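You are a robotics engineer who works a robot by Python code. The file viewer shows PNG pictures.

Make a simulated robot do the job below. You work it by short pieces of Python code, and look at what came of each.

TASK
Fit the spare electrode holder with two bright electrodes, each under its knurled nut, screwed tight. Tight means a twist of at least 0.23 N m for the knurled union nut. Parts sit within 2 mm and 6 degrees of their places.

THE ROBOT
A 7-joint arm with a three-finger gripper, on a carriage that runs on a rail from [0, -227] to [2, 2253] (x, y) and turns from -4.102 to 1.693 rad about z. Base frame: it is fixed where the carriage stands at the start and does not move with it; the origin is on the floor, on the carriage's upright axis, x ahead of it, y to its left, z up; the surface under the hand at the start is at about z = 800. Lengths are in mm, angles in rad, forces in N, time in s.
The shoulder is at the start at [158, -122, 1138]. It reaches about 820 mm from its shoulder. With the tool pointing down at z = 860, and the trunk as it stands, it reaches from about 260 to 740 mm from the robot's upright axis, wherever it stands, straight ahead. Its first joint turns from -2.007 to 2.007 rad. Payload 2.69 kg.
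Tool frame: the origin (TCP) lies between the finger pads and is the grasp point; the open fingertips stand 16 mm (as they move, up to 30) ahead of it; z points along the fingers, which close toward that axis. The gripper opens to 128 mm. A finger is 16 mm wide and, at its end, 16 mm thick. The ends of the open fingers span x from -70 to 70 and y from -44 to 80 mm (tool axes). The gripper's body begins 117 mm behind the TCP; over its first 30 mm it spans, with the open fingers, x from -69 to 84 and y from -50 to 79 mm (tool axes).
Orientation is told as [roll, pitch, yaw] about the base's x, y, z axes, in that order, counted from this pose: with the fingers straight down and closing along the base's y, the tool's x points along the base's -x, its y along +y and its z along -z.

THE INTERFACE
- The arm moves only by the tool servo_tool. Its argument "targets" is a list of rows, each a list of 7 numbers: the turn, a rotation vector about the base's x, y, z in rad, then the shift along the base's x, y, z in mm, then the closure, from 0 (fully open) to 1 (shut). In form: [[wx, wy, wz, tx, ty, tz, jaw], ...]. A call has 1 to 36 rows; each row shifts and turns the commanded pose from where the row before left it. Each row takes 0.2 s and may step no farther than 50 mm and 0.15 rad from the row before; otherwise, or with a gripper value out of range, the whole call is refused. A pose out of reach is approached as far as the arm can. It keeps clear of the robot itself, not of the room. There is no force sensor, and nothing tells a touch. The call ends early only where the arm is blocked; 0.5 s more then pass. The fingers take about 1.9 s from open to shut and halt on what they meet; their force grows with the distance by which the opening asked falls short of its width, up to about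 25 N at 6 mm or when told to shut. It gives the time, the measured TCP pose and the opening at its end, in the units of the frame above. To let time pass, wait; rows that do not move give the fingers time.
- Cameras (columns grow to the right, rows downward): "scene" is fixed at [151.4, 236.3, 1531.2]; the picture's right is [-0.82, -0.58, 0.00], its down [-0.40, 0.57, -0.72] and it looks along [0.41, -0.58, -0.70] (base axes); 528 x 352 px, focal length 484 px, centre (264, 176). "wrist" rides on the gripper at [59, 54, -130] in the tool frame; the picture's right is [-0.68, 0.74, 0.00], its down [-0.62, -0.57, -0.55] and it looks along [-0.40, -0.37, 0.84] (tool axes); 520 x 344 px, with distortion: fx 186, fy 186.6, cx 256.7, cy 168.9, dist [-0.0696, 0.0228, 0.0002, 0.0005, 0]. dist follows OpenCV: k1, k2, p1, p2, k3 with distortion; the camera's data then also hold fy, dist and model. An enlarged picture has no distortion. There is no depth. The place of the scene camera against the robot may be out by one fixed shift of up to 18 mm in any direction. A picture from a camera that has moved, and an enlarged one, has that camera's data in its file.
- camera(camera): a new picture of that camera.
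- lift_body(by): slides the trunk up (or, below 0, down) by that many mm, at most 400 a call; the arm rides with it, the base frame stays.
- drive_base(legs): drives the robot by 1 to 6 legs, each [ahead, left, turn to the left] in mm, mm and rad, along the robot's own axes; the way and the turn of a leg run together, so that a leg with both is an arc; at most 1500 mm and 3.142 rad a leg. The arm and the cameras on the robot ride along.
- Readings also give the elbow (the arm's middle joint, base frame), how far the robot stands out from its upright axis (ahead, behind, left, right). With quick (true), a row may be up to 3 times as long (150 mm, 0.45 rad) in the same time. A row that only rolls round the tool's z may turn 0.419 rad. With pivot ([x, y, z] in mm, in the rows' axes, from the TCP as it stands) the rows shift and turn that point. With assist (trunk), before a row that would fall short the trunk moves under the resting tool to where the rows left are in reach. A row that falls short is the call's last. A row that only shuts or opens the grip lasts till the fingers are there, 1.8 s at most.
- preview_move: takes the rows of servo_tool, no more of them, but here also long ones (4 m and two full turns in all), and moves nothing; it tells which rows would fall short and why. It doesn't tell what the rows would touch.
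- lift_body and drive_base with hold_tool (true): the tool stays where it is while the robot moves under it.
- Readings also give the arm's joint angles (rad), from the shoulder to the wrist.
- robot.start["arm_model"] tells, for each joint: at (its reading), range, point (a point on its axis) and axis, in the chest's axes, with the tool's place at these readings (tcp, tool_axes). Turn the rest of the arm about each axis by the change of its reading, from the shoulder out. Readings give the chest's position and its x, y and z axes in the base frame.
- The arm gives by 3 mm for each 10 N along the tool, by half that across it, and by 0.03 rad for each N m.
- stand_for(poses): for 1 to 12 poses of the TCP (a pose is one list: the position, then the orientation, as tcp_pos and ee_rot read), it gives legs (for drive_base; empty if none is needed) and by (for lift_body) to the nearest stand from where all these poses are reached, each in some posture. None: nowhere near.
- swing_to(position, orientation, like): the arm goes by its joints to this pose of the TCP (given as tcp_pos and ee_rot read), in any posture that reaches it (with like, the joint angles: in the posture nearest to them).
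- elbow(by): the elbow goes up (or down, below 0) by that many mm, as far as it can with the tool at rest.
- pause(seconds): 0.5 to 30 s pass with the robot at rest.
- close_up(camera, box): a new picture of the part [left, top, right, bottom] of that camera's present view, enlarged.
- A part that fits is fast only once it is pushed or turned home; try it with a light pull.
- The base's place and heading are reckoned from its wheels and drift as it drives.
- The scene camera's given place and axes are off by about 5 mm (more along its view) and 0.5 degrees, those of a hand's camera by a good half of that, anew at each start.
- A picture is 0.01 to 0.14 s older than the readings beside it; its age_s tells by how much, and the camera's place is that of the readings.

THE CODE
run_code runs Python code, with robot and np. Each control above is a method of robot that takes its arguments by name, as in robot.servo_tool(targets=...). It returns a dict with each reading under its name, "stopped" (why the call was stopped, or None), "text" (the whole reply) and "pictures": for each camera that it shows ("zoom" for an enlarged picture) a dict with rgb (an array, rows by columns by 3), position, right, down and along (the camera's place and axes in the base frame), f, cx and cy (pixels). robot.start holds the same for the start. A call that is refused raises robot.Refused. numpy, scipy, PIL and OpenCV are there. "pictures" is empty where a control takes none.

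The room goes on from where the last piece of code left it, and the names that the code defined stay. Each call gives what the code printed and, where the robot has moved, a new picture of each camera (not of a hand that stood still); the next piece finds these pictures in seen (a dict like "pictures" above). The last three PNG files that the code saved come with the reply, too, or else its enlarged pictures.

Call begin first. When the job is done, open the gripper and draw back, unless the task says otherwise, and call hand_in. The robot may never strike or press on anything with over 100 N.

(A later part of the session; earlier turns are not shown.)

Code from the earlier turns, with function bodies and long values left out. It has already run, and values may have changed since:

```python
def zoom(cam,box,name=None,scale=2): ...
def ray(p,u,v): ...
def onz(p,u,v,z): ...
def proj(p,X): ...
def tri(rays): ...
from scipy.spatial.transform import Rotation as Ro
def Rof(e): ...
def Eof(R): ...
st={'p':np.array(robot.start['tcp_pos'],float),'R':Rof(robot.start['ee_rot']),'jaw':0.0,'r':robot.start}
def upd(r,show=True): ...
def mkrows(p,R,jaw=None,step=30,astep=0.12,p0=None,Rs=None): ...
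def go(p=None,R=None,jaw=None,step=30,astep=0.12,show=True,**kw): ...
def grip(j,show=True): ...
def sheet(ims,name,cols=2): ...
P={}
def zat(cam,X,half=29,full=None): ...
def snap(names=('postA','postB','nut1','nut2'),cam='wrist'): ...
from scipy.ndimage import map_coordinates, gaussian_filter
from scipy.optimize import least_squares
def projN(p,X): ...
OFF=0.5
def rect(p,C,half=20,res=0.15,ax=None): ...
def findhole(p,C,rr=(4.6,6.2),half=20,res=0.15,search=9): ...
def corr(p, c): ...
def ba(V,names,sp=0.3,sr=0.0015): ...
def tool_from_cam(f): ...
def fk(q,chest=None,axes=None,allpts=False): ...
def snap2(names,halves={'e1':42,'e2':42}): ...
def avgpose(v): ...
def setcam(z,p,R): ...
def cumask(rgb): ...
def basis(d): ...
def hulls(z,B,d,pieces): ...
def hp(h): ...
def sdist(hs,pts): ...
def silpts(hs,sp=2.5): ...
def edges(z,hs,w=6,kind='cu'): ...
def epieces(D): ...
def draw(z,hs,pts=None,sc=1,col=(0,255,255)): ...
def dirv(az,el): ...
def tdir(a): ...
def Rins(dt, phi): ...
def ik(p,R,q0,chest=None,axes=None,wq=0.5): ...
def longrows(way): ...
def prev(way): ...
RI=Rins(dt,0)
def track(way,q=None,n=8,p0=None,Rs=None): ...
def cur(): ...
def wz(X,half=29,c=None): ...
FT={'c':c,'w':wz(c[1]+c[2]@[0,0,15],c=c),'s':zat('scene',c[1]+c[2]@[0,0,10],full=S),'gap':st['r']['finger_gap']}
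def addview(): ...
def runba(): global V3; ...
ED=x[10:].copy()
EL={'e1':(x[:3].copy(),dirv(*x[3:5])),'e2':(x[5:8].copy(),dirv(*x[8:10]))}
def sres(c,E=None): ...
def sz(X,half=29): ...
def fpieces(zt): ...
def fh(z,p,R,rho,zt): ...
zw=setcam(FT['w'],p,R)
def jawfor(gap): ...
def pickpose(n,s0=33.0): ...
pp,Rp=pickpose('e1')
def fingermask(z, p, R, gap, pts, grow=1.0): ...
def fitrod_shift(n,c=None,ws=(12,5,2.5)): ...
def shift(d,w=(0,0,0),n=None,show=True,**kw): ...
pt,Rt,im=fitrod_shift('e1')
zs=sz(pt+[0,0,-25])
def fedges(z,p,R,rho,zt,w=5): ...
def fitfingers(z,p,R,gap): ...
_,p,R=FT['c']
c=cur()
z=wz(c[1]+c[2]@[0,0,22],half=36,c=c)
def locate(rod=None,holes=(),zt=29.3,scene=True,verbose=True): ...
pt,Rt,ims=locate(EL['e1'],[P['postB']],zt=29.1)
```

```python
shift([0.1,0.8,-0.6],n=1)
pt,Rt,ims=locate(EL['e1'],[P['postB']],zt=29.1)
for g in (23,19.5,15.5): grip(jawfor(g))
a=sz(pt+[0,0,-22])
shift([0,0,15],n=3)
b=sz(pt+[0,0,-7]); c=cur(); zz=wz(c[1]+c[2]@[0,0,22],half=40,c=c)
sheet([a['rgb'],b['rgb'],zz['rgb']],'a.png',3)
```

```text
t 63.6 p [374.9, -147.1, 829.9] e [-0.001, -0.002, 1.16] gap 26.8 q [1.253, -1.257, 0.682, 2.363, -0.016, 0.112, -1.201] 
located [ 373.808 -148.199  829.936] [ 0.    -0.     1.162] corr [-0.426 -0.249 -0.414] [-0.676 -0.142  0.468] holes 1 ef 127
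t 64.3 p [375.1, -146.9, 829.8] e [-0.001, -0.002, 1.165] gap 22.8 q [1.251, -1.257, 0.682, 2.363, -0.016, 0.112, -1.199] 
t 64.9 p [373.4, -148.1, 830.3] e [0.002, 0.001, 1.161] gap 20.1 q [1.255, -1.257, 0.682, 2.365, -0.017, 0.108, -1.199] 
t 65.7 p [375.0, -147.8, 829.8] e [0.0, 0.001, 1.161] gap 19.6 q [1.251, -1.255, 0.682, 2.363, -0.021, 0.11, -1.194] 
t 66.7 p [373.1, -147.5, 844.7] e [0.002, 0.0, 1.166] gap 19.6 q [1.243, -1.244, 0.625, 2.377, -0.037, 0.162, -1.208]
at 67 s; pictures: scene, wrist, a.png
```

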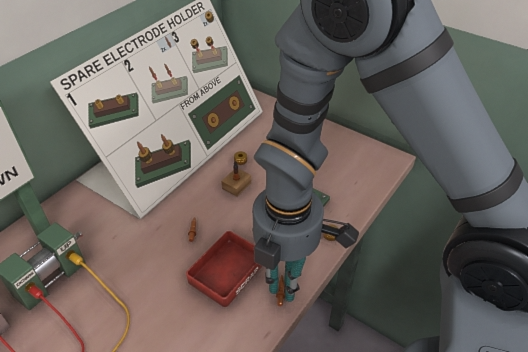

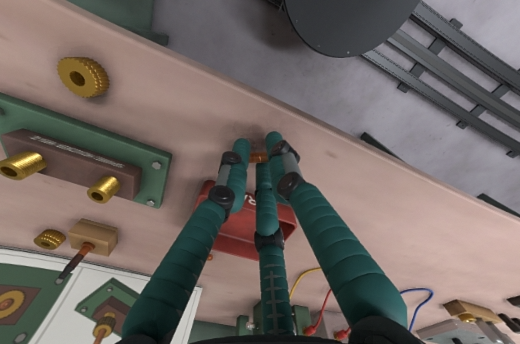

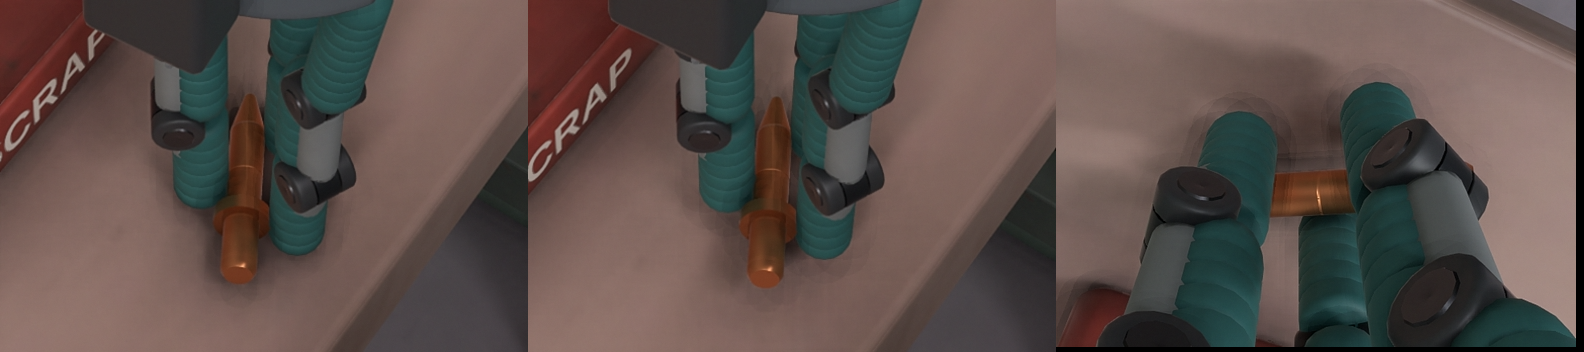

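```python
def hview():
    c=cur(); p,R=c[1],c[2]
    return {'p':p,'R':R,'s':sz(p+R@[0,0,20]),'w':wz(p+R@[0,0,22],half=44,c=c),'c':c}
HV=[hview()]
Rp1=st['R'].copy()
go(st['p']+[0,0,80],st['R'],step=15); HV.append(hview())
way=[([420,-320,980],Rof([0,0,0])),([437,-346,950],RI)]
print(prev(way))
go([420,-320,980],Rof([0,0,0]),step=20,astep=0.1); HV.append(hview())
sheet([h['s']['rgb'] for h in HV]+[h['w']['rgb'] for h in HV],'a.png',3)
```

```text
t 68.3 p [375.1, -148.7, 923.9] e [0.002, 0.0, 1.166] gap 19.6 q [1.131, -1.105, 0.307, 2.407, -0.126, 0.497, -1.316] 
would fall short: row 2 (row 2: the arm would meet the robot's body; short by 22.0 mm and 1.274 rad; another posture of the arm reaches the last pose; with assist the robot looks for a place from which the rows are in reach)
t 71.3 p [419.2, -319.3, 980.0] e [-0.002, 0.003, -0.003] gap 19.6 q [1.134, -0.588, 0.417, 1.908, -0.257, 0.955, -0.794]
at 71 s; pictures: scene, wrist, a.png
```

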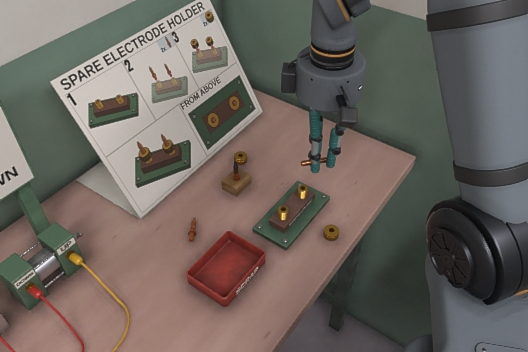

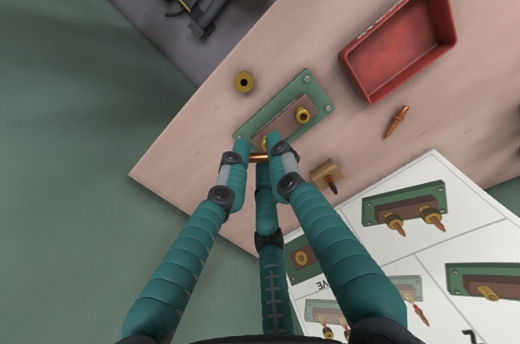

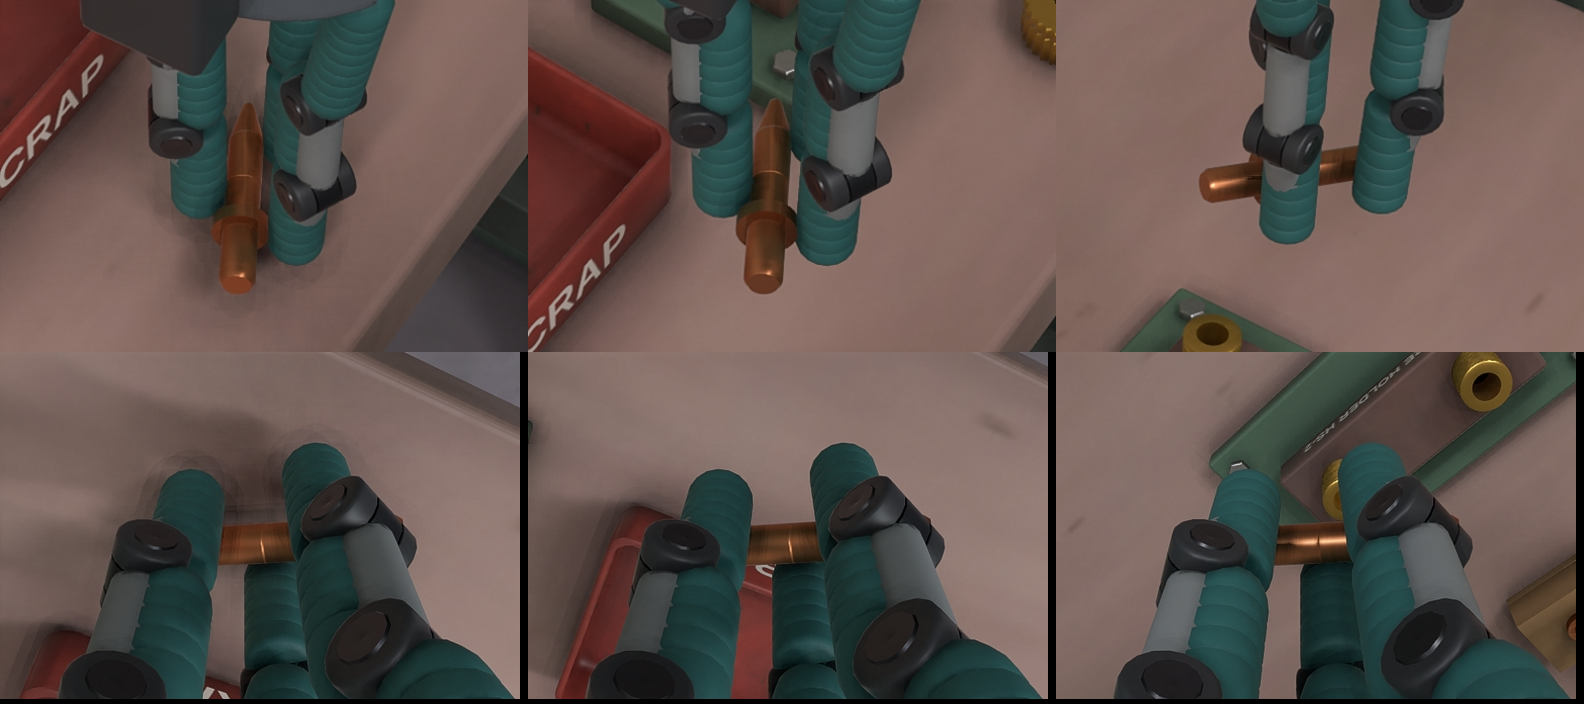

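```python
go([420,-320,1000],Rof([0,0,0]))
r=upd(robot.swing_to(position=[420,-320,1000],orientation=[0,0,0],like=[0.7,0.03,0.36,1.98,-0.24,0.92,-0.95]))
t=prev([([437,-346,960],RI)]); print(t)
if 'every row' in t:
    go([437,-346,960],RI,astep=0.08); HV.append(hview())
    sheet([HV[-1]['s']['rgb'],HV[-1]['w']['rgb']],'a.png')
```

```text
t 72.0 p [419.0, -320.1, 1000.2] e [-0.002, 0.002, -0.003] gap 19.6 q [1.127, -0.581, 0.394, 1.883, -0.271, 1.011, -0.813] 
t 73.6 p [419.9, -319.0, 999.4] e [-0.002, 0.003, -0.002] gap 19.6 q [0.716, 0.014, 0.342, 1.974, -0.258, 0.963, -0.981] 
every row is in reach
t 80.4 p [438.0, -347.9, 959.4] e [-1.688, 0.515, 1.507] gap 19.6 q [0.171, 1.569, 1.346, 1.789, -1.04, -2.059, -1.388]
at 80 s; pictures: scene, wrist, a.png
```

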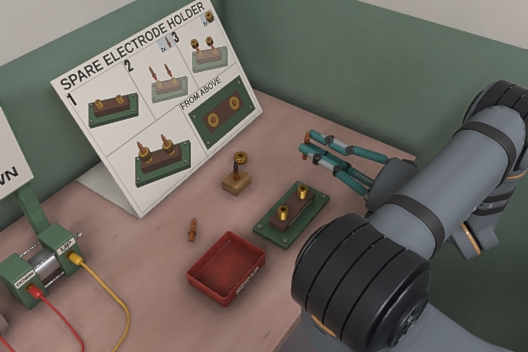

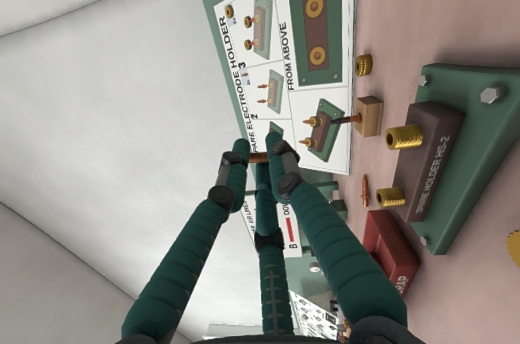

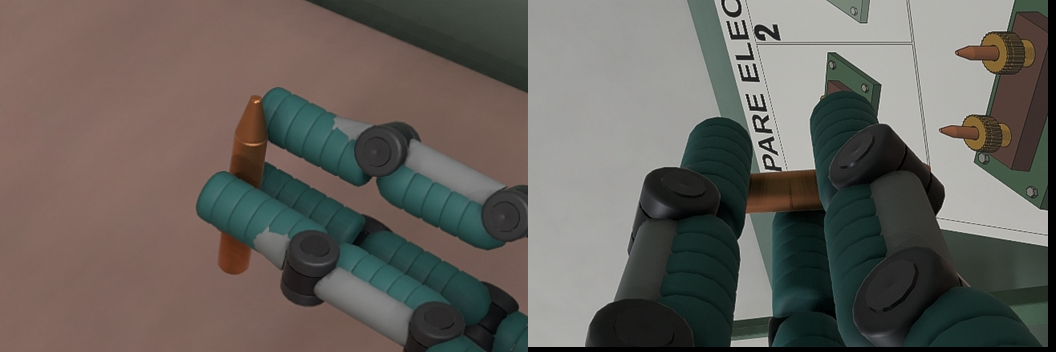

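```python
def fitheld(HV,y0,gap,zt=28.7,show=True):
    rho=8+gap/2; n=len(HV); y=np.r_[y0,np.zeros(3*n)]
    def rod(y,k):
        h=HV[k]; p=h['p']+y[5+3*k:8+3*k]; return p+h['R']@y[:3],h['R']@dirv(*y[3:5]),p
    for w in (8,4,2.5):
        EF=[];ES=[];EW=[]
        for k,h in enumerate(HV):
            B,d,p=rod(y,k); EF.append(fedges(h['s'],p,h['R'],rho,zt,w))
            e,teal=edges(h['s'],hulls(h['s'],B,d,epieces(ED)),w); ES.append(e[~teal])
            e,teal=edges(h['w'],hulls(h['w'],h['p']+h['R']@y[:3],d,epieces(ED)),w); EW.append(e[~teal])
        def res(y):
            out=[y[5:]/0.8]
            for k,h in enumerate(HV):
                B,d,p=rod(y,k)
                out.append(sdist(fh(h['s'],p,h['R'],rho,zt),EF[k])/0.5)
                out.append(sdist(hulls(h['s'],B,d,epieces(ED)),ES[k])/0.5)
                if len(EW[k]): out.append(sdist(hulls(h['w'],h['p']+h['R']@y[:3],d,epieces(ED)),EW[k])/1.0)
            return np.concatenate(out)
        o=least_squares(res,y,loss='cauchy',f_scale=1.0,x_scale='jac'); y=o.x
    print('B',y[:3],'az',np.degrees(y[3])%360,'el',np.degrees(y[4]),'mad',np.median(np.abs(o.fun)).round(2)); print(y[5:].reshape(-1,3))
    ims=[]
    for k,h in enumerate(HV):
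        B,d,p=rod(y,k); ims.append(draw(h['s'],hulls(h['s'],B,d,epieces(ED)),ES[k],sc=1.2))
    h=HV[-1]; ims.append(draw(h['w'],hulls(h['w'],h['p']+h['R']@y[:3],h['R']@dirv(*y[3:5]),epieces(ED)),EW[-1],sc=1.2))
    if show: sheet(ims,'a.png',3)
    return y[:5]
B,d=EL['e1']; Bt0=Rt.T@(B-pt); dt0=Rt.T@d; y0=np.r_[Bt0,np.arctan2(dt0[1],dt0[0]),np.arcsin(dt0[2])]; print(Bt0,np.degrees(y0[3:]))
yh=fitheld(HV,y0,19.6)
```

```text
[-23.227  24.033  19.909] [-54.588   6.046]
B [-23.863  24.348  19.667] az 305.57489825187923 el 5.851247463917353 mad 0.52
[[ 1.808 -2.187 -6.156]
 [ 1.735 -2.673 -4.776]
 [ 4.243 -7.926 -7.713]
 [ 3.137 -4.319 -4.05 ]]
at 80 s; pictures: a.png
```

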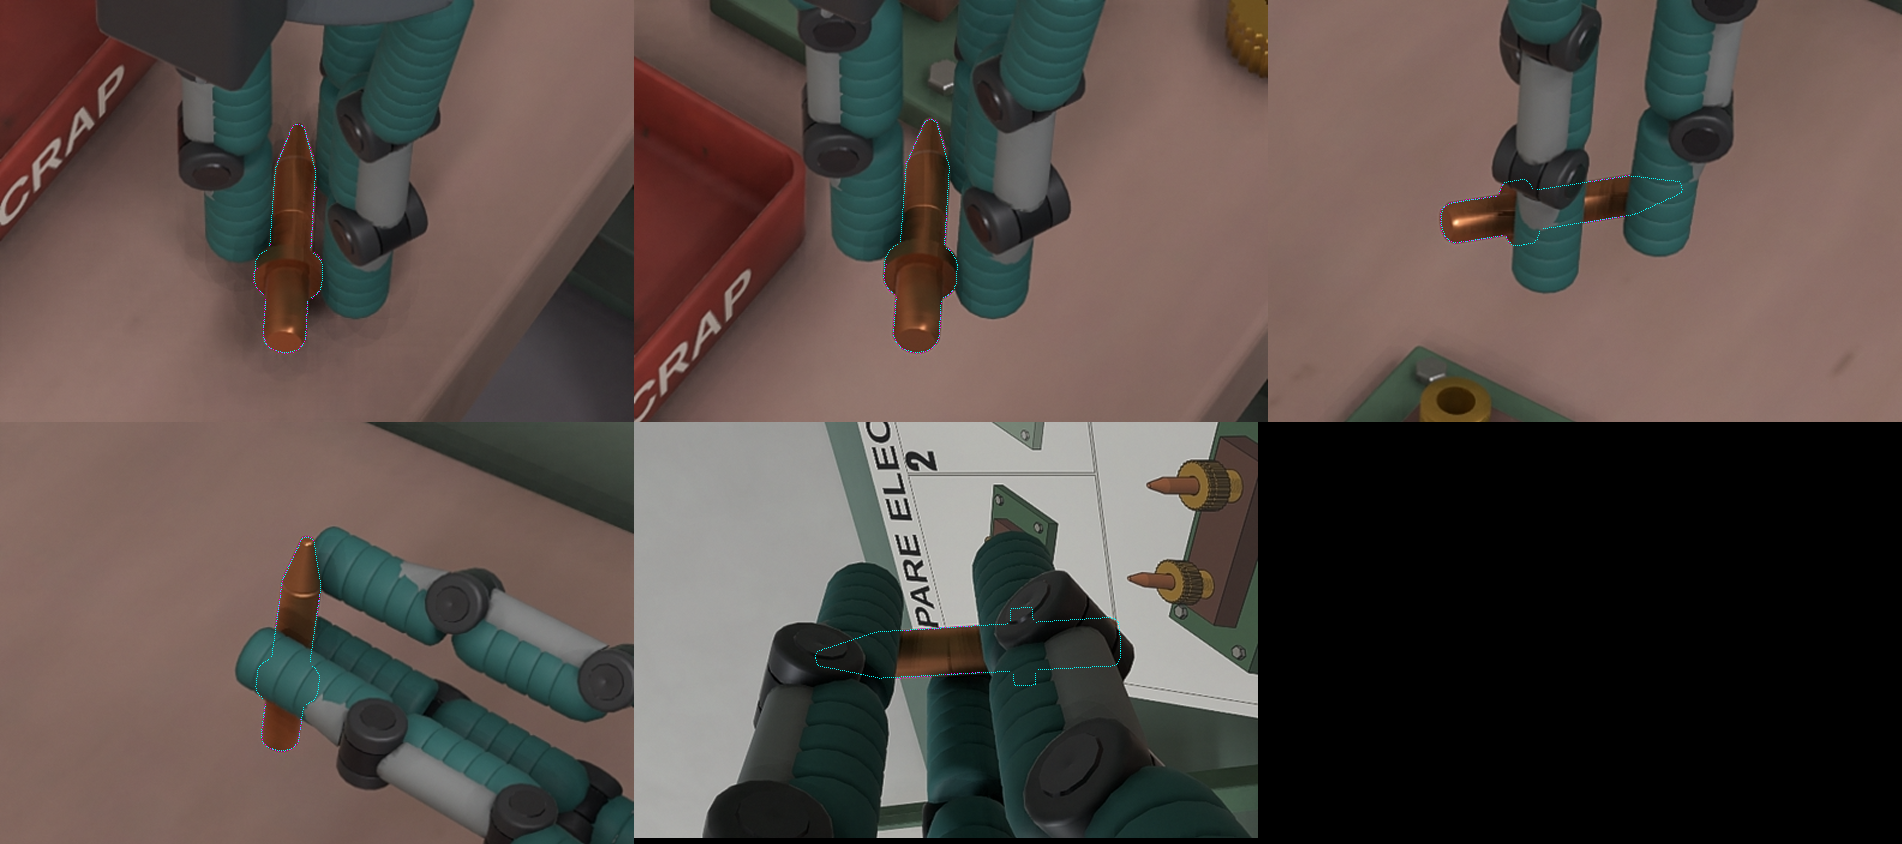

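```python
Bt=yh[:3].copy(); dt=dirv(*yh[3:5]); RI=Rins(dt,0)
def inspose(n,h): return P[n]+[0,0,h]-RI@Bt
print(inspose('postA',12),prev([(inspose('postA',12),RI),(inspose('postA',-14),RI)]))
go(inspose('postA',40),RI,step=15); go(inspose('postA',12),RI,step=10)
def lochold(post,show=True,prior=0.7):
    c=cur(); p0,R=c[1],c[2]; rho=8+st['r']['finger_gap']/2; zt=28.7
    zs=sz(p0+R@(Bt+18*dt)); zw=wz(P[post]+[0,0,8],half=40,c=c)
    y=np.zeros(6)
    def pose(y): return p0+y[:3],Ro.from_rotvec(y[3:]).as_matrix()@R
    posts=[(P[n],wz(P[n]+[0,0,-8],c=c)) for n in ('postA','postB')]; posts=[x for x in posts if x[1] is not None]
    for w in (10,5,2.5):
        p,Rr=pose(y); ef=fedges(zs,p,Rr,rho,zt,w)
        es,teal=edges(zs,hulls(zs,p+Rr@Bt,Rr@dt,epieces(ED)),w); es=es[~teal]
        EP=[]
        for X,z in posts:
            zz=setcam(z,p,Rr); e,teal=edges(zz,hulls(zz,X,[0,0,-1],PP),w*1.5,kind='br'); e=e[~teal]
            e=e[sdist(hulls(zz,X,[0,0,-1],[PP[0][:-1]+[(14,PP[0][-1][1])]]),e)<w*1.5+1]; EP.append(e)
        def res(y):
            p,Rr=pose(y); out=[y[:3]/prior,y[3:]/0.0015]
            rb=lambda r,s,k: np.sign(r)*np.sqrt(np.log1p((r/s)**2))*k
            if len(ef): out.append(rb(sdist(fh(zs,p,Rr,rho,zt),ef),0.7,1/np.sqrt(len(ef)/6)))
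            if len(es): out.append(rb(sdist(hulls(zs,p+Rr@Bt,Rr@dt,epieces(ED)),es),0.7,1/np.sqrt(len(es)/10)))
            for (X,z),e in zip(posts,EP):
                if len(e): out.append(rb(sdist(hulls(setcam(z,p,Rr),X,[0,0,-1],PP),e),1.0,1/np.sqrt(len(e)/8)))
            return np.concatenate(out)
        y=least_squares(res,y,x_scale='jac').x
    p,R=pose(y); Bw=p+R@Bt; dw=R@dt
    print('end rel. post',Bw-P[post],'axis',dw,'corr',y[:3],y[3:]*1000,len(ef),len(es),[len(e) for e in EP])
    if show:
        zz=setcam(zw,p,R); a=draw(zz,hulls(zz,Bw,dw,epieces(ED))+hulls(zz,P[post],[0,0,-1],PP),sc=1.8)
        b=draw(zs,hulls(zs,Bw,dw,epieces(ED))+hulls(zs,P[post],[0,0,-1],PP),es,sc=1.8); sheet([a,b],'a.png')
    return Bw-P[post],dw
PP=[[(0,8.5),(0.3,9.1),(1.0,9.4),(24,9.4)]]
off,dw=lochold('postA')
```

```text
[ 438.609 -347.288  893.596] every row is in reach
t 81.4 p [439.9, -347.2, 922.1] e [-1.694, 0.619, 1.502] gap 19.6 q [0.178, 1.559, 1.473, 1.667, -1.047, -2.054, -1.503] 
t 82.5 p [437.7, -347.6, 894.4] e [-1.696, 0.619, 1.5] gap 19.6 q [0.215, 1.527, 1.574, 1.581, -1.054, -2.054, -1.515] 
end rel. post [-0.294 -0.322 12.269] axis [0.001 0.003 1.   ] corr [ 1.067  0.834 -0.106] [0.021 0.308 0.073] 110 59 [66, 0]
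at 82 s; pictures: scene, wrist, a.png
```

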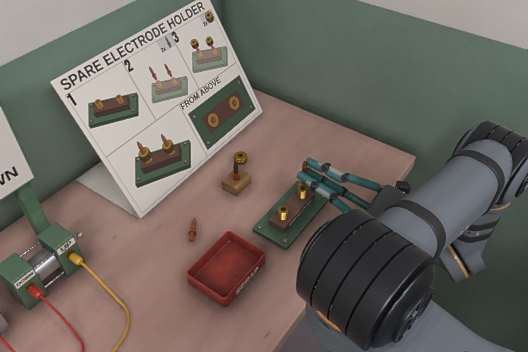

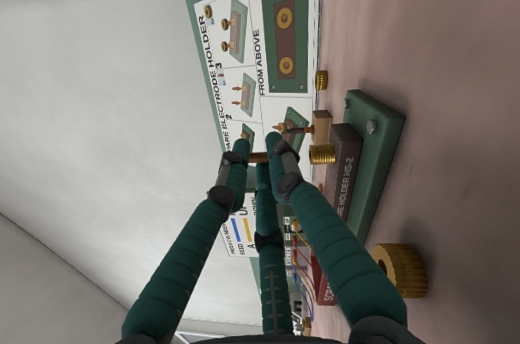

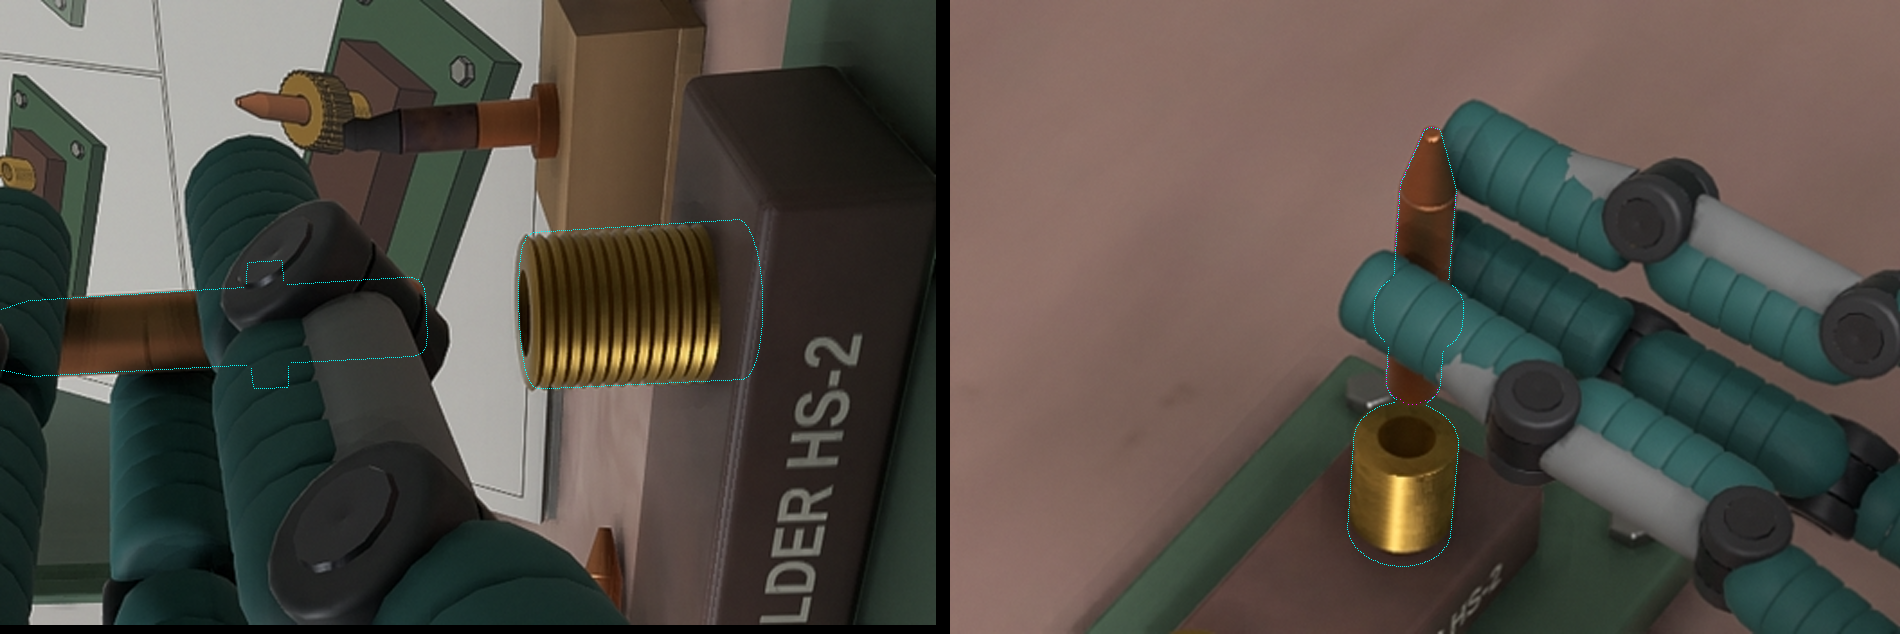

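```python
PP=[[(0,8.3),(0.3,8.9),(1.0,9.25),(19.5,9.25)]]
off,dw=lochold('postA',show=False)
shift(np.array([0,0,3])-off,n=3)
off,dw=lochold('postA')
```

```text
end rel. post [-0.223 -0.449 12.22 ] axis [0.001 0.003 1.   ] corr [ 1.133  0.712 -0.157] [-0.139  0.176  0.047] 110 60 [78, 0]
t 83.3 p [437.8, -346.9, 883.9] e [-1.696, 0.619, 1.501] gap 19.6 q [0.225, 1.515, 1.606, 1.552, -1.052, -2.054, -1.518] 
end rel. post [-0.173 -0.225  2.92 ] axis [0.001 0.003 1.   ] corr [ 1.169 -0.144  0.457] [-0.067  0.186 -0.038] 106 44 [82, 0]
at 83 s; pictures: scene, wrist, a.png
```

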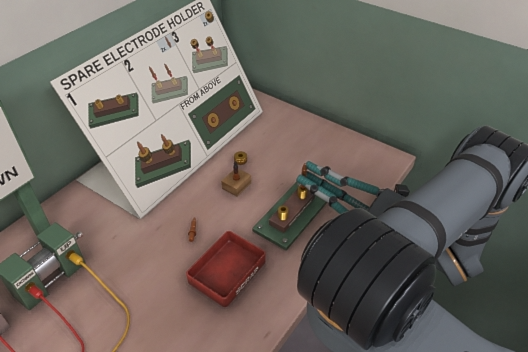

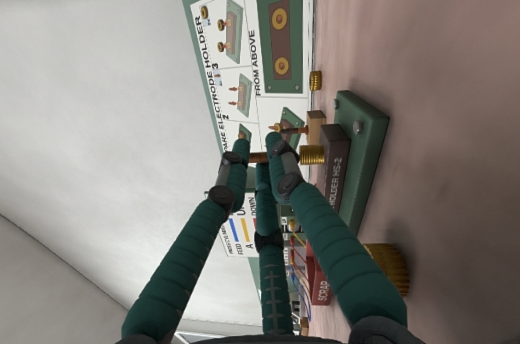

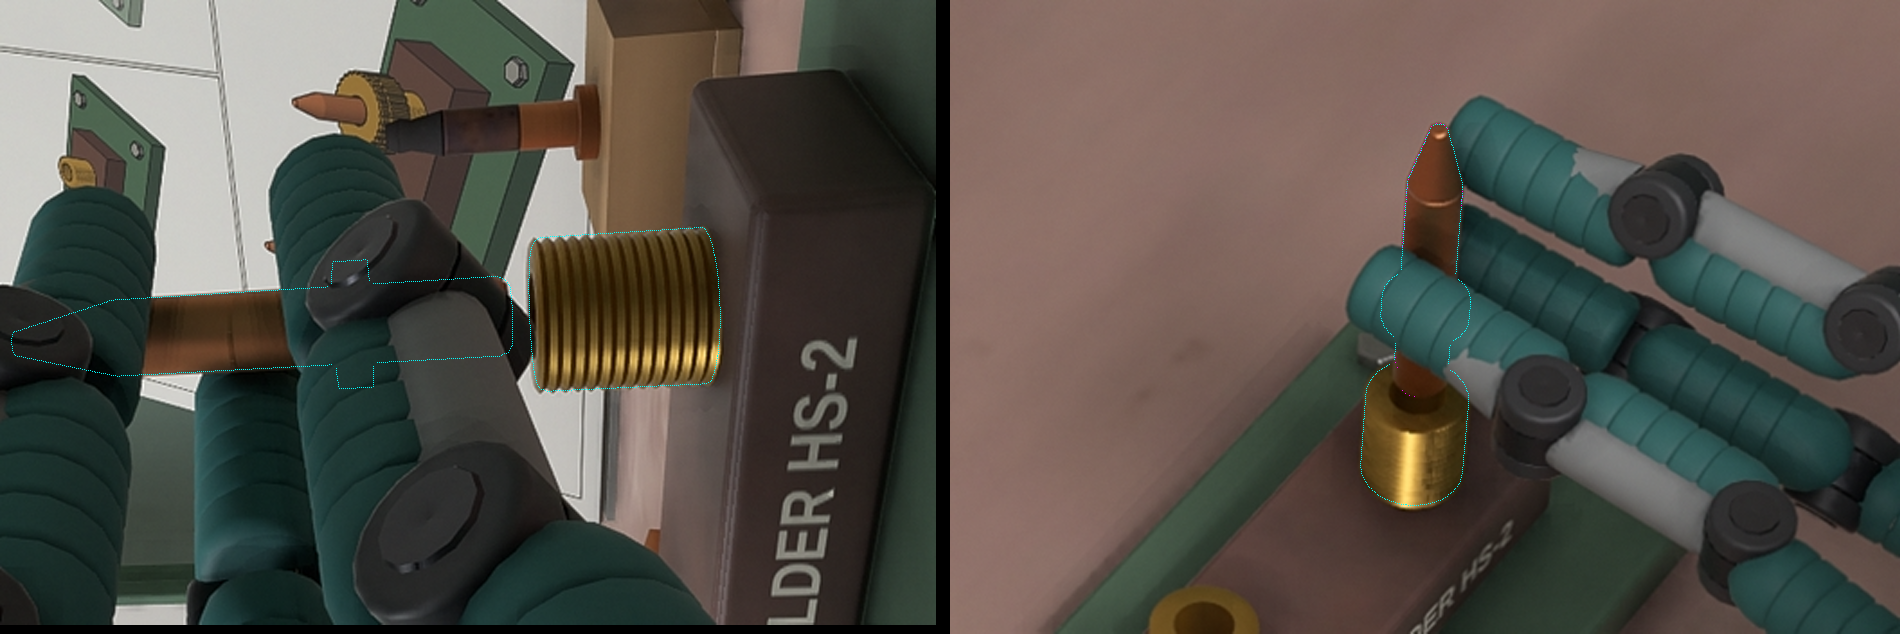

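```python
shift(np.array([0,0,-3])-off,n=5)
off,dw=lochold('postA')
```

```text
t 84.5 p [438.5, -347.4, 878.3] e [-1.696, 0.619, 1.501] gap 19.6 q [0.234, 1.506, 1.627, 1.532, -1.052, -2.054, -1.518] 
end rel. post [ 0.011  0.001 -3.283] axis [-0.001  0.001  1.   ] corr [0.611 0.593 0.49 ] [0.598 0.053 0.066] 98 38 [59, 7]
at 85 s; pictures: scene, wrist, a.png
```

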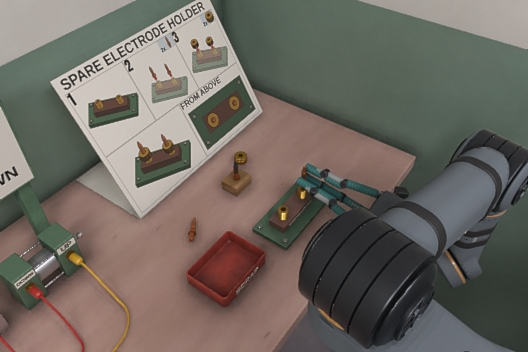

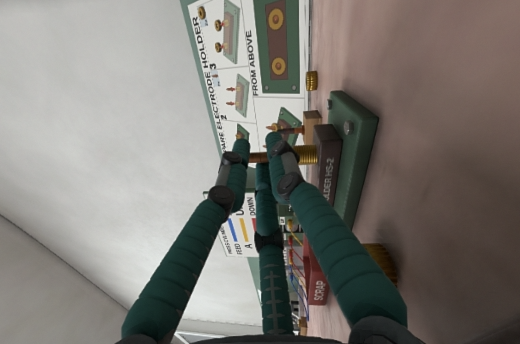

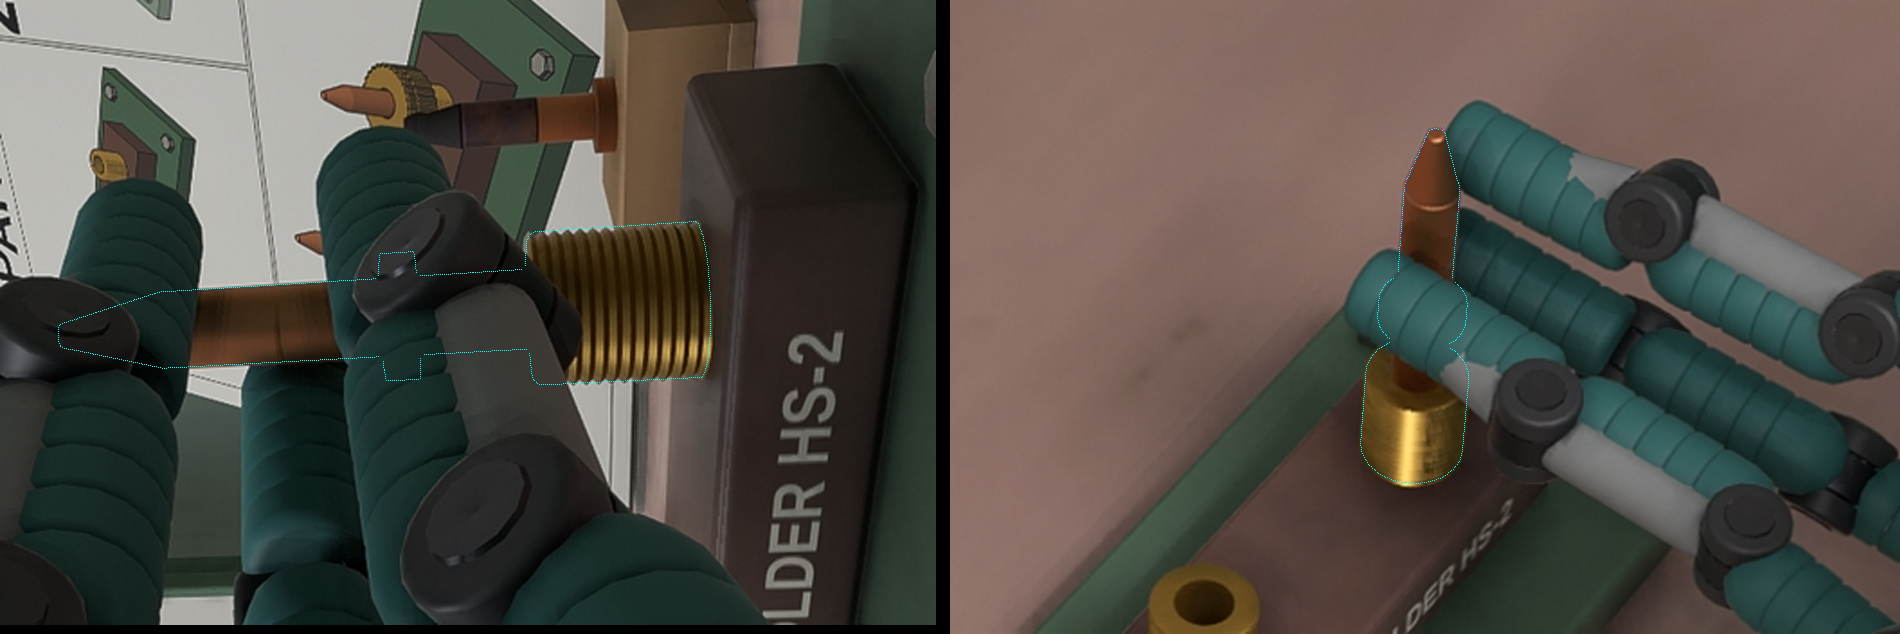

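```python
shift([0,0,-8.3],n=6)
off,dw=lochold('postA')
```

```text
t 85.9 p [438.3, -345.6, 869.9] e [-1.695, 0.619, 1.501] gap 19.6 q [0.244, 1.494, 1.656, 1.503, -1.052, -2.054, -1.52] 
end rel. post [  0.206  -0.028 -12.003] axis [0.001 0.002 1.   ] corr [ 0.666 -1.004 -0.248] [-0.467  0.415  0.673] 86 36 [17, 50]
at 86 s; pictures: scene, wrist, a.png
```

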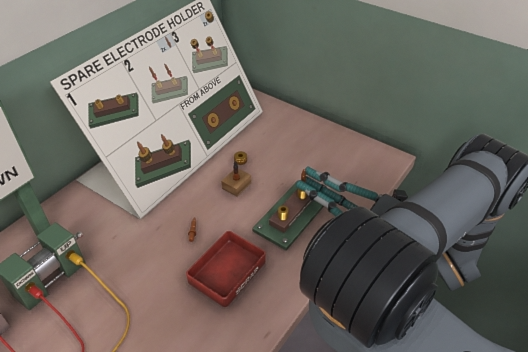

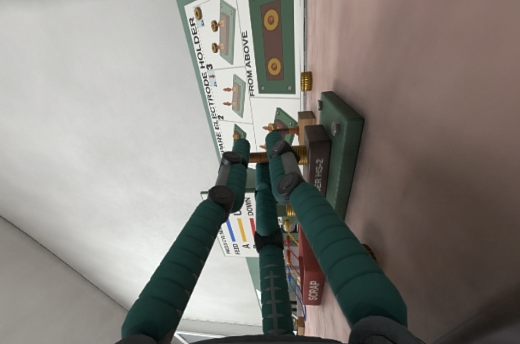

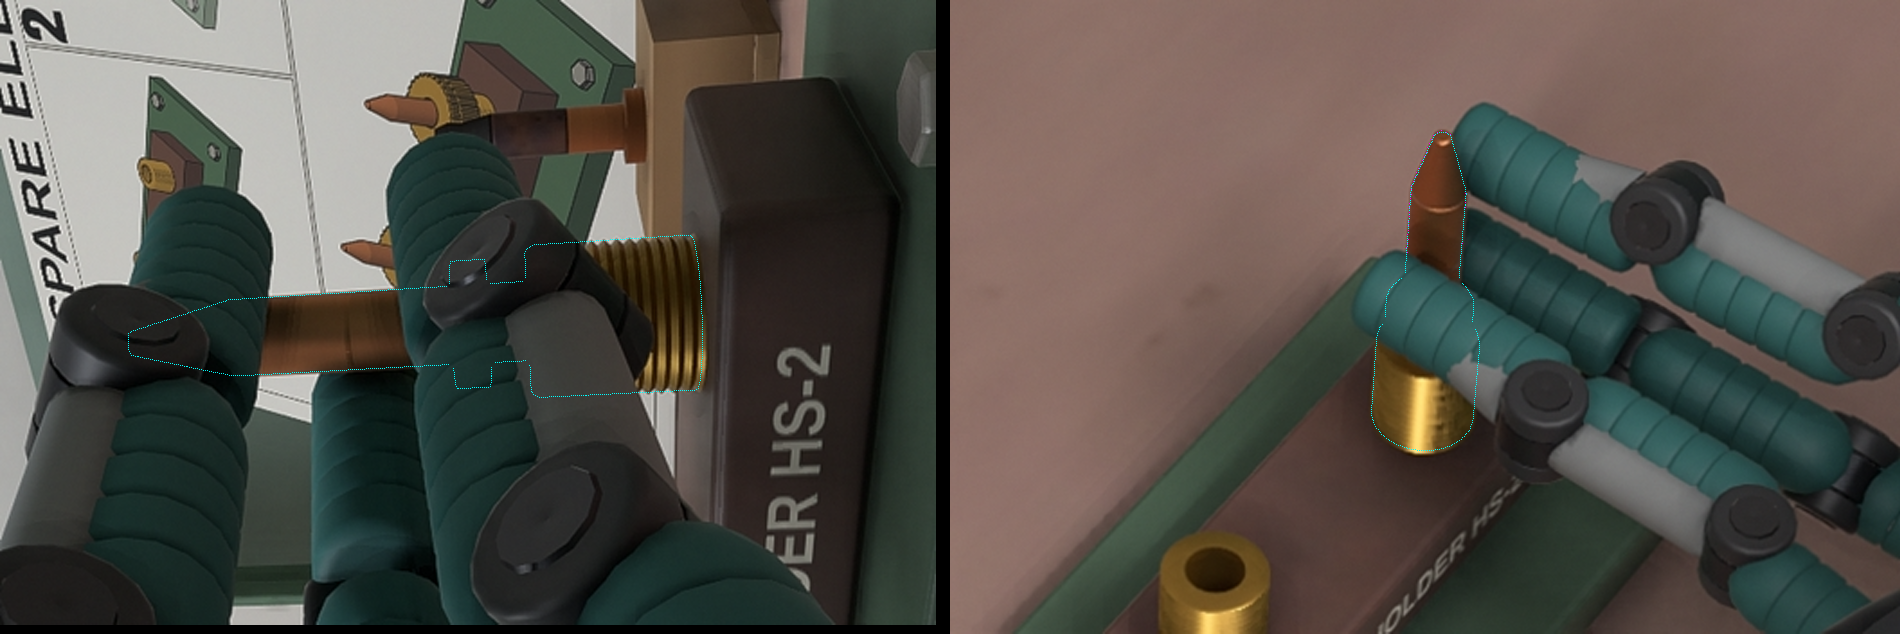

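```python
grip(jawfor(23)); grip(jawfor(29))
shift([-8,0,4],n=2); shift([-20,0,10],n=3); shift([0,0,25],n=3)
def seated(post):
    c=cur(); zs=sz(P[post]+[0,0,12]); zw=wz(P[post]+[0,0,12],half=44,c=c); B=P[post]-[0,0,ED[2]]
    return [draw(z,hulls(z,B,[0,0,1],epieces(ED))+hulls(z,P[post],[0,0,-1],PP),sc=1.8) for z in (zw,zs)]
sheet(seated('postA'),'a.png')
```

```text
t 86.5 p [438.3, -345.8, 870.0] e [-1.695, 0.619, 1.501] gap 23.0 q [0.244, 1.494, 1.656, 1.503, -1.052, -2.053, -1.52] 
t 87.1 p [438.2, -345.8, 870.0] e [-1.695, 0.619, 1.501] gap 28.8 q [0.244, 1.494, 1.656, 1.503, -1.052, -2.053, -1.52] 
t 87.9 p [429.9, -346.4, 873.4] e [-1.693, 0.619, 1.501] gap 28.8 q [0.248, 1.515, 1.642, 1.518, -1.077, -2.051, -1.524] 
t 88.9 p [409.5, -347.2, 883.4] e [-1.693, 0.619, 1.501] gap 28.8 q [0.262, 1.566, 1.606, 1.553, -1.141, -2.049, -1.522] 
t 90.0 p [410.2, -347.3, 908.9] e [-1.693, 0.619, 1.501] gap 28.8 q [0.234, 1.593, 1.518, 1.632, -1.14, -2.051, -1.513]
at 90 s; pictures: scene, wrist, a.png
```

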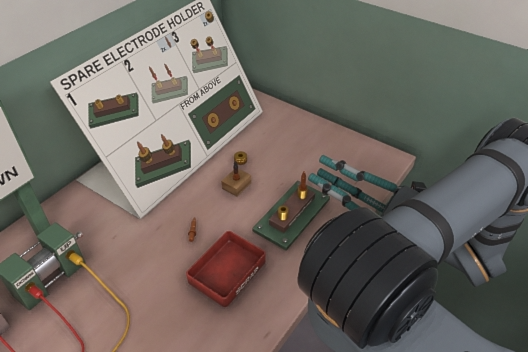

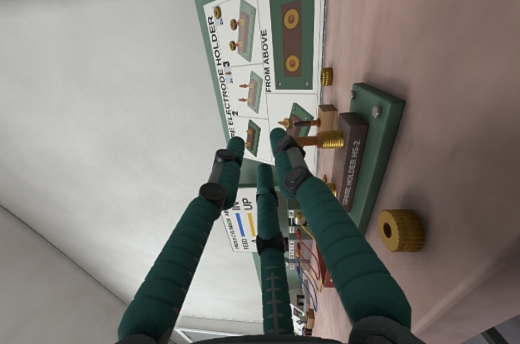

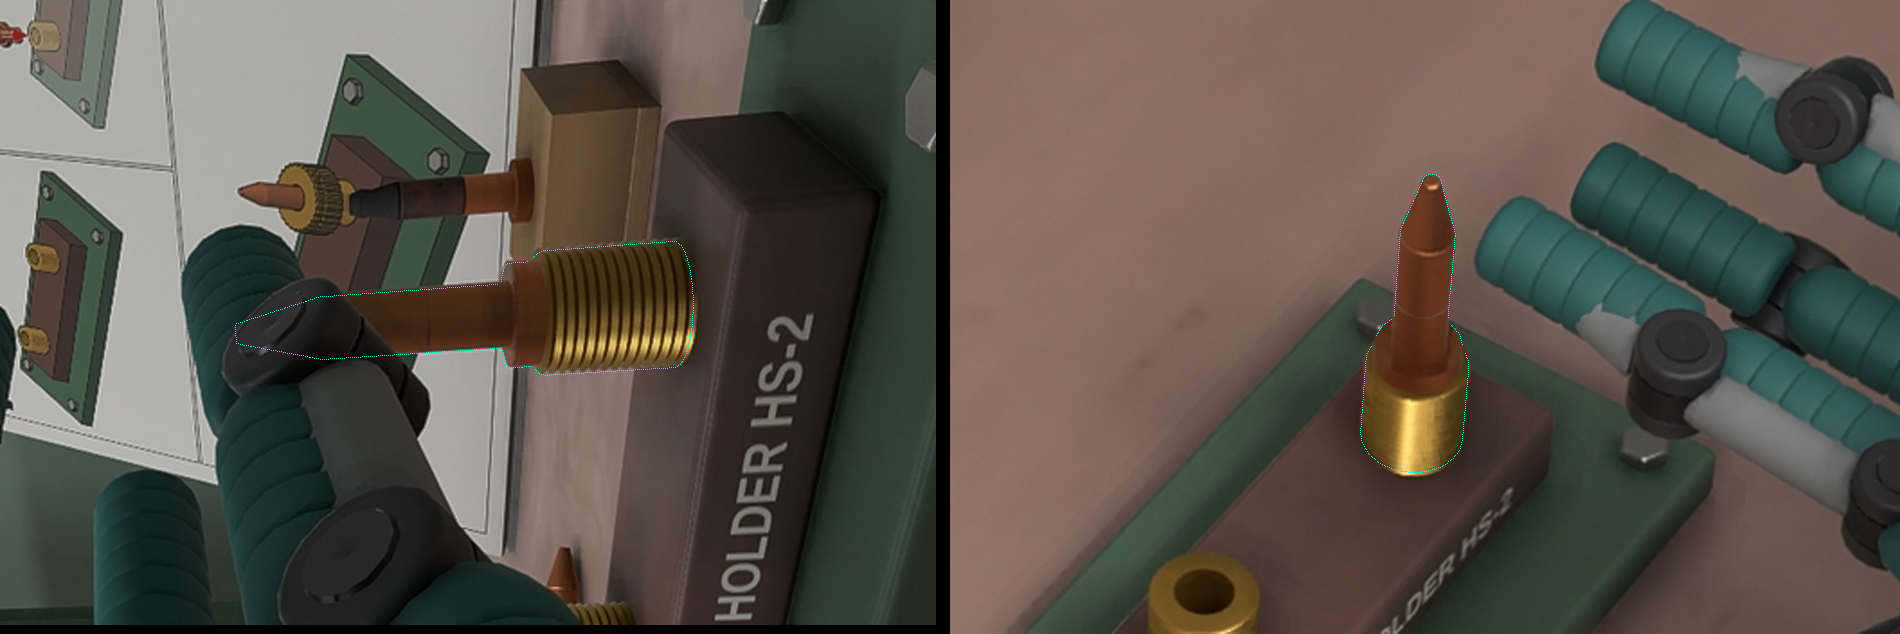

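```python
go([415,-346,985],st['R'])
pp,Rp=pickpose('e2'); pp[2]=829.4; print(pp,Eof(Rp))
t=prev([([420,-320,1010],Rof([0,0,0])),(pp+[0,0,130],Rp),(pp,Rp)]); print(t)
if 'every row' in t:
    go([420,-320,1010],Rof([0,0,0]),astep=0.1); grip(jawfor(34))
    go(pp+[0,0,130],Rp); go(pp+[0,0,40],Rp,step=20)
    pt,Rt,ims=locate(EL['e2'],[P['postB']],zt=29.5); sheet(ims,'a.png')
```

```text
t 91.0 p [414.3, -344.5, 984.8] e [-1.69, 0.619, 1.501] gap 28.8 q [0.168, 1.644, 1.258, 1.843, -1.112, -2.066, -1.456] 
[ 592.451 -168.002  829.4  ] [0.    0.    1.255]
every row is in reach
t 96.9 p [420.7, -321.4, 1011.2] e [-0.007, -0.005, 0.003] gap 28.8 q [0.815, -0.127, 0.29, 1.909, -0.297, 1.093, -0.984] 
t 97.5 p [421.0, -321.6, 1011.0] e [-0.007, -0.005, 0.003] gap 33.9 q [0.815, -0.127, 0.291, 1.908, -0.298, 1.094, -0.984] 
t 100.4 p [591.8, -169.1, 960.3] e [0.002, 0.004, 1.256] gap 33.9 q [0.581, -0.382, 0.649, 1.56, -0.304, 1.096, -1.747] 
t 101.8 p [593.7, -167.2, 868.4] e [0.001, -0.001, 1.254] gap 33.9 q [0.607, -0.417, 0.864, 1.62, -0.199, 0.764, -1.642] 
located [ 592.612 -167.162  866.874] [0.002 0.    1.255] corr [ 0.263  0.531 -1.531] [-0.131  0.253 -0.023] holes 0 ef 125
at 102 s; pictures: scene, wrist, a.png
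```

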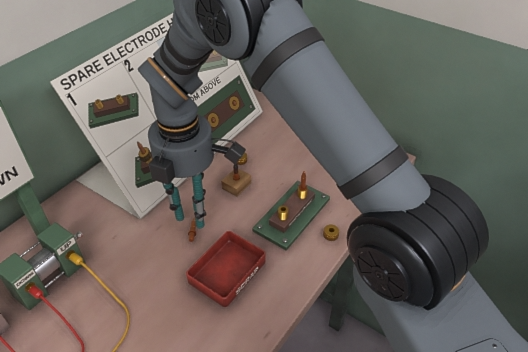

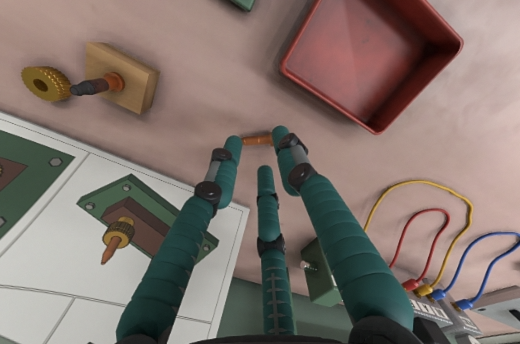

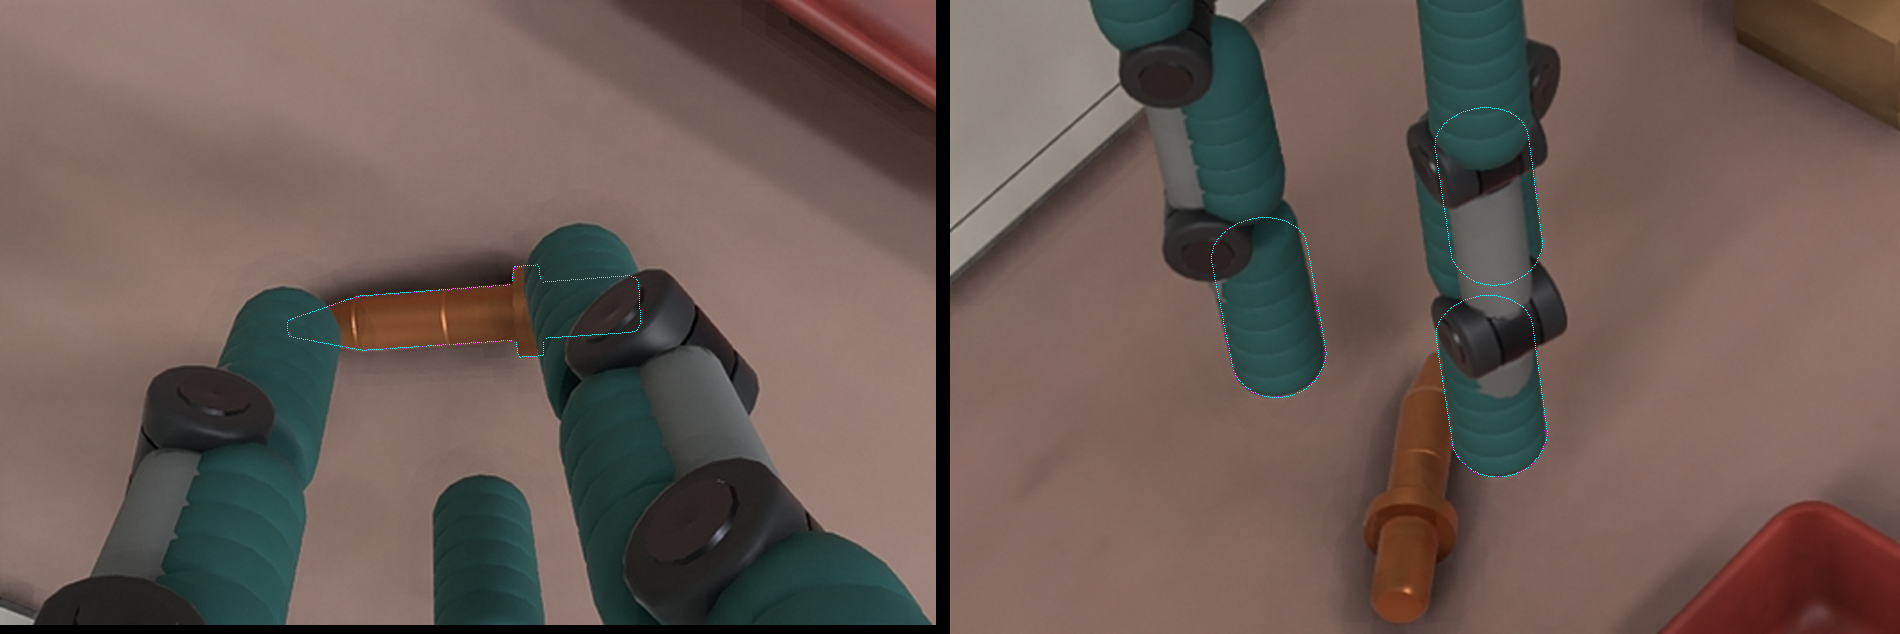

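```python
shift(pp+[0,0,6]-pt)
pt,Rt,ims=locate(EL['e2'],[],zt=29.5)
grip(jawfor(27))
shift(pp-pt,n=3)
pt,Rt,ims=locate(EL['e2'],[],zt=29.1); print(pp); sheet(ims,'a.png')
```

```text
t 103.0 p [593.6, -167.7, 836.2] e [-0.001, -0.001, 1.254] gap 33.9 q [0.607, -0.415, 0.944, 1.611, -0.175, 0.681, -1.621] 
located [ 592.657 -168.576  835.666] [-0.001 -0.     1.254] corr [-0.369 -0.123 -0.842] [-0.038  0.09   0.031] holes 0 ef 118
t 103.5 p [593.5, -167.7, 836.1] e [-0.001, -0.001, 1.254] gap 26.8 q [0.607, -0.415, 0.944, 1.611, -0.175, 0.679, -1.621] 
t 104.4 p [592.4, -167.9, 831.6] e [-0.001, -0.001, 1.254] gap 26.8 q [0.607, -0.417, 0.958, 1.613, -0.169, 0.661, -1.616] 
located [ 591.765 -167.681  830.082] [-0.001 -0.     1.254] corr [-0.133  0.937 -1.757] [0.01  0.013 0.008] holes 0 ef 94
[ 592.451 -168.002  829.4  ]
at 104 s; pictures: scene, wrist, a.png
```

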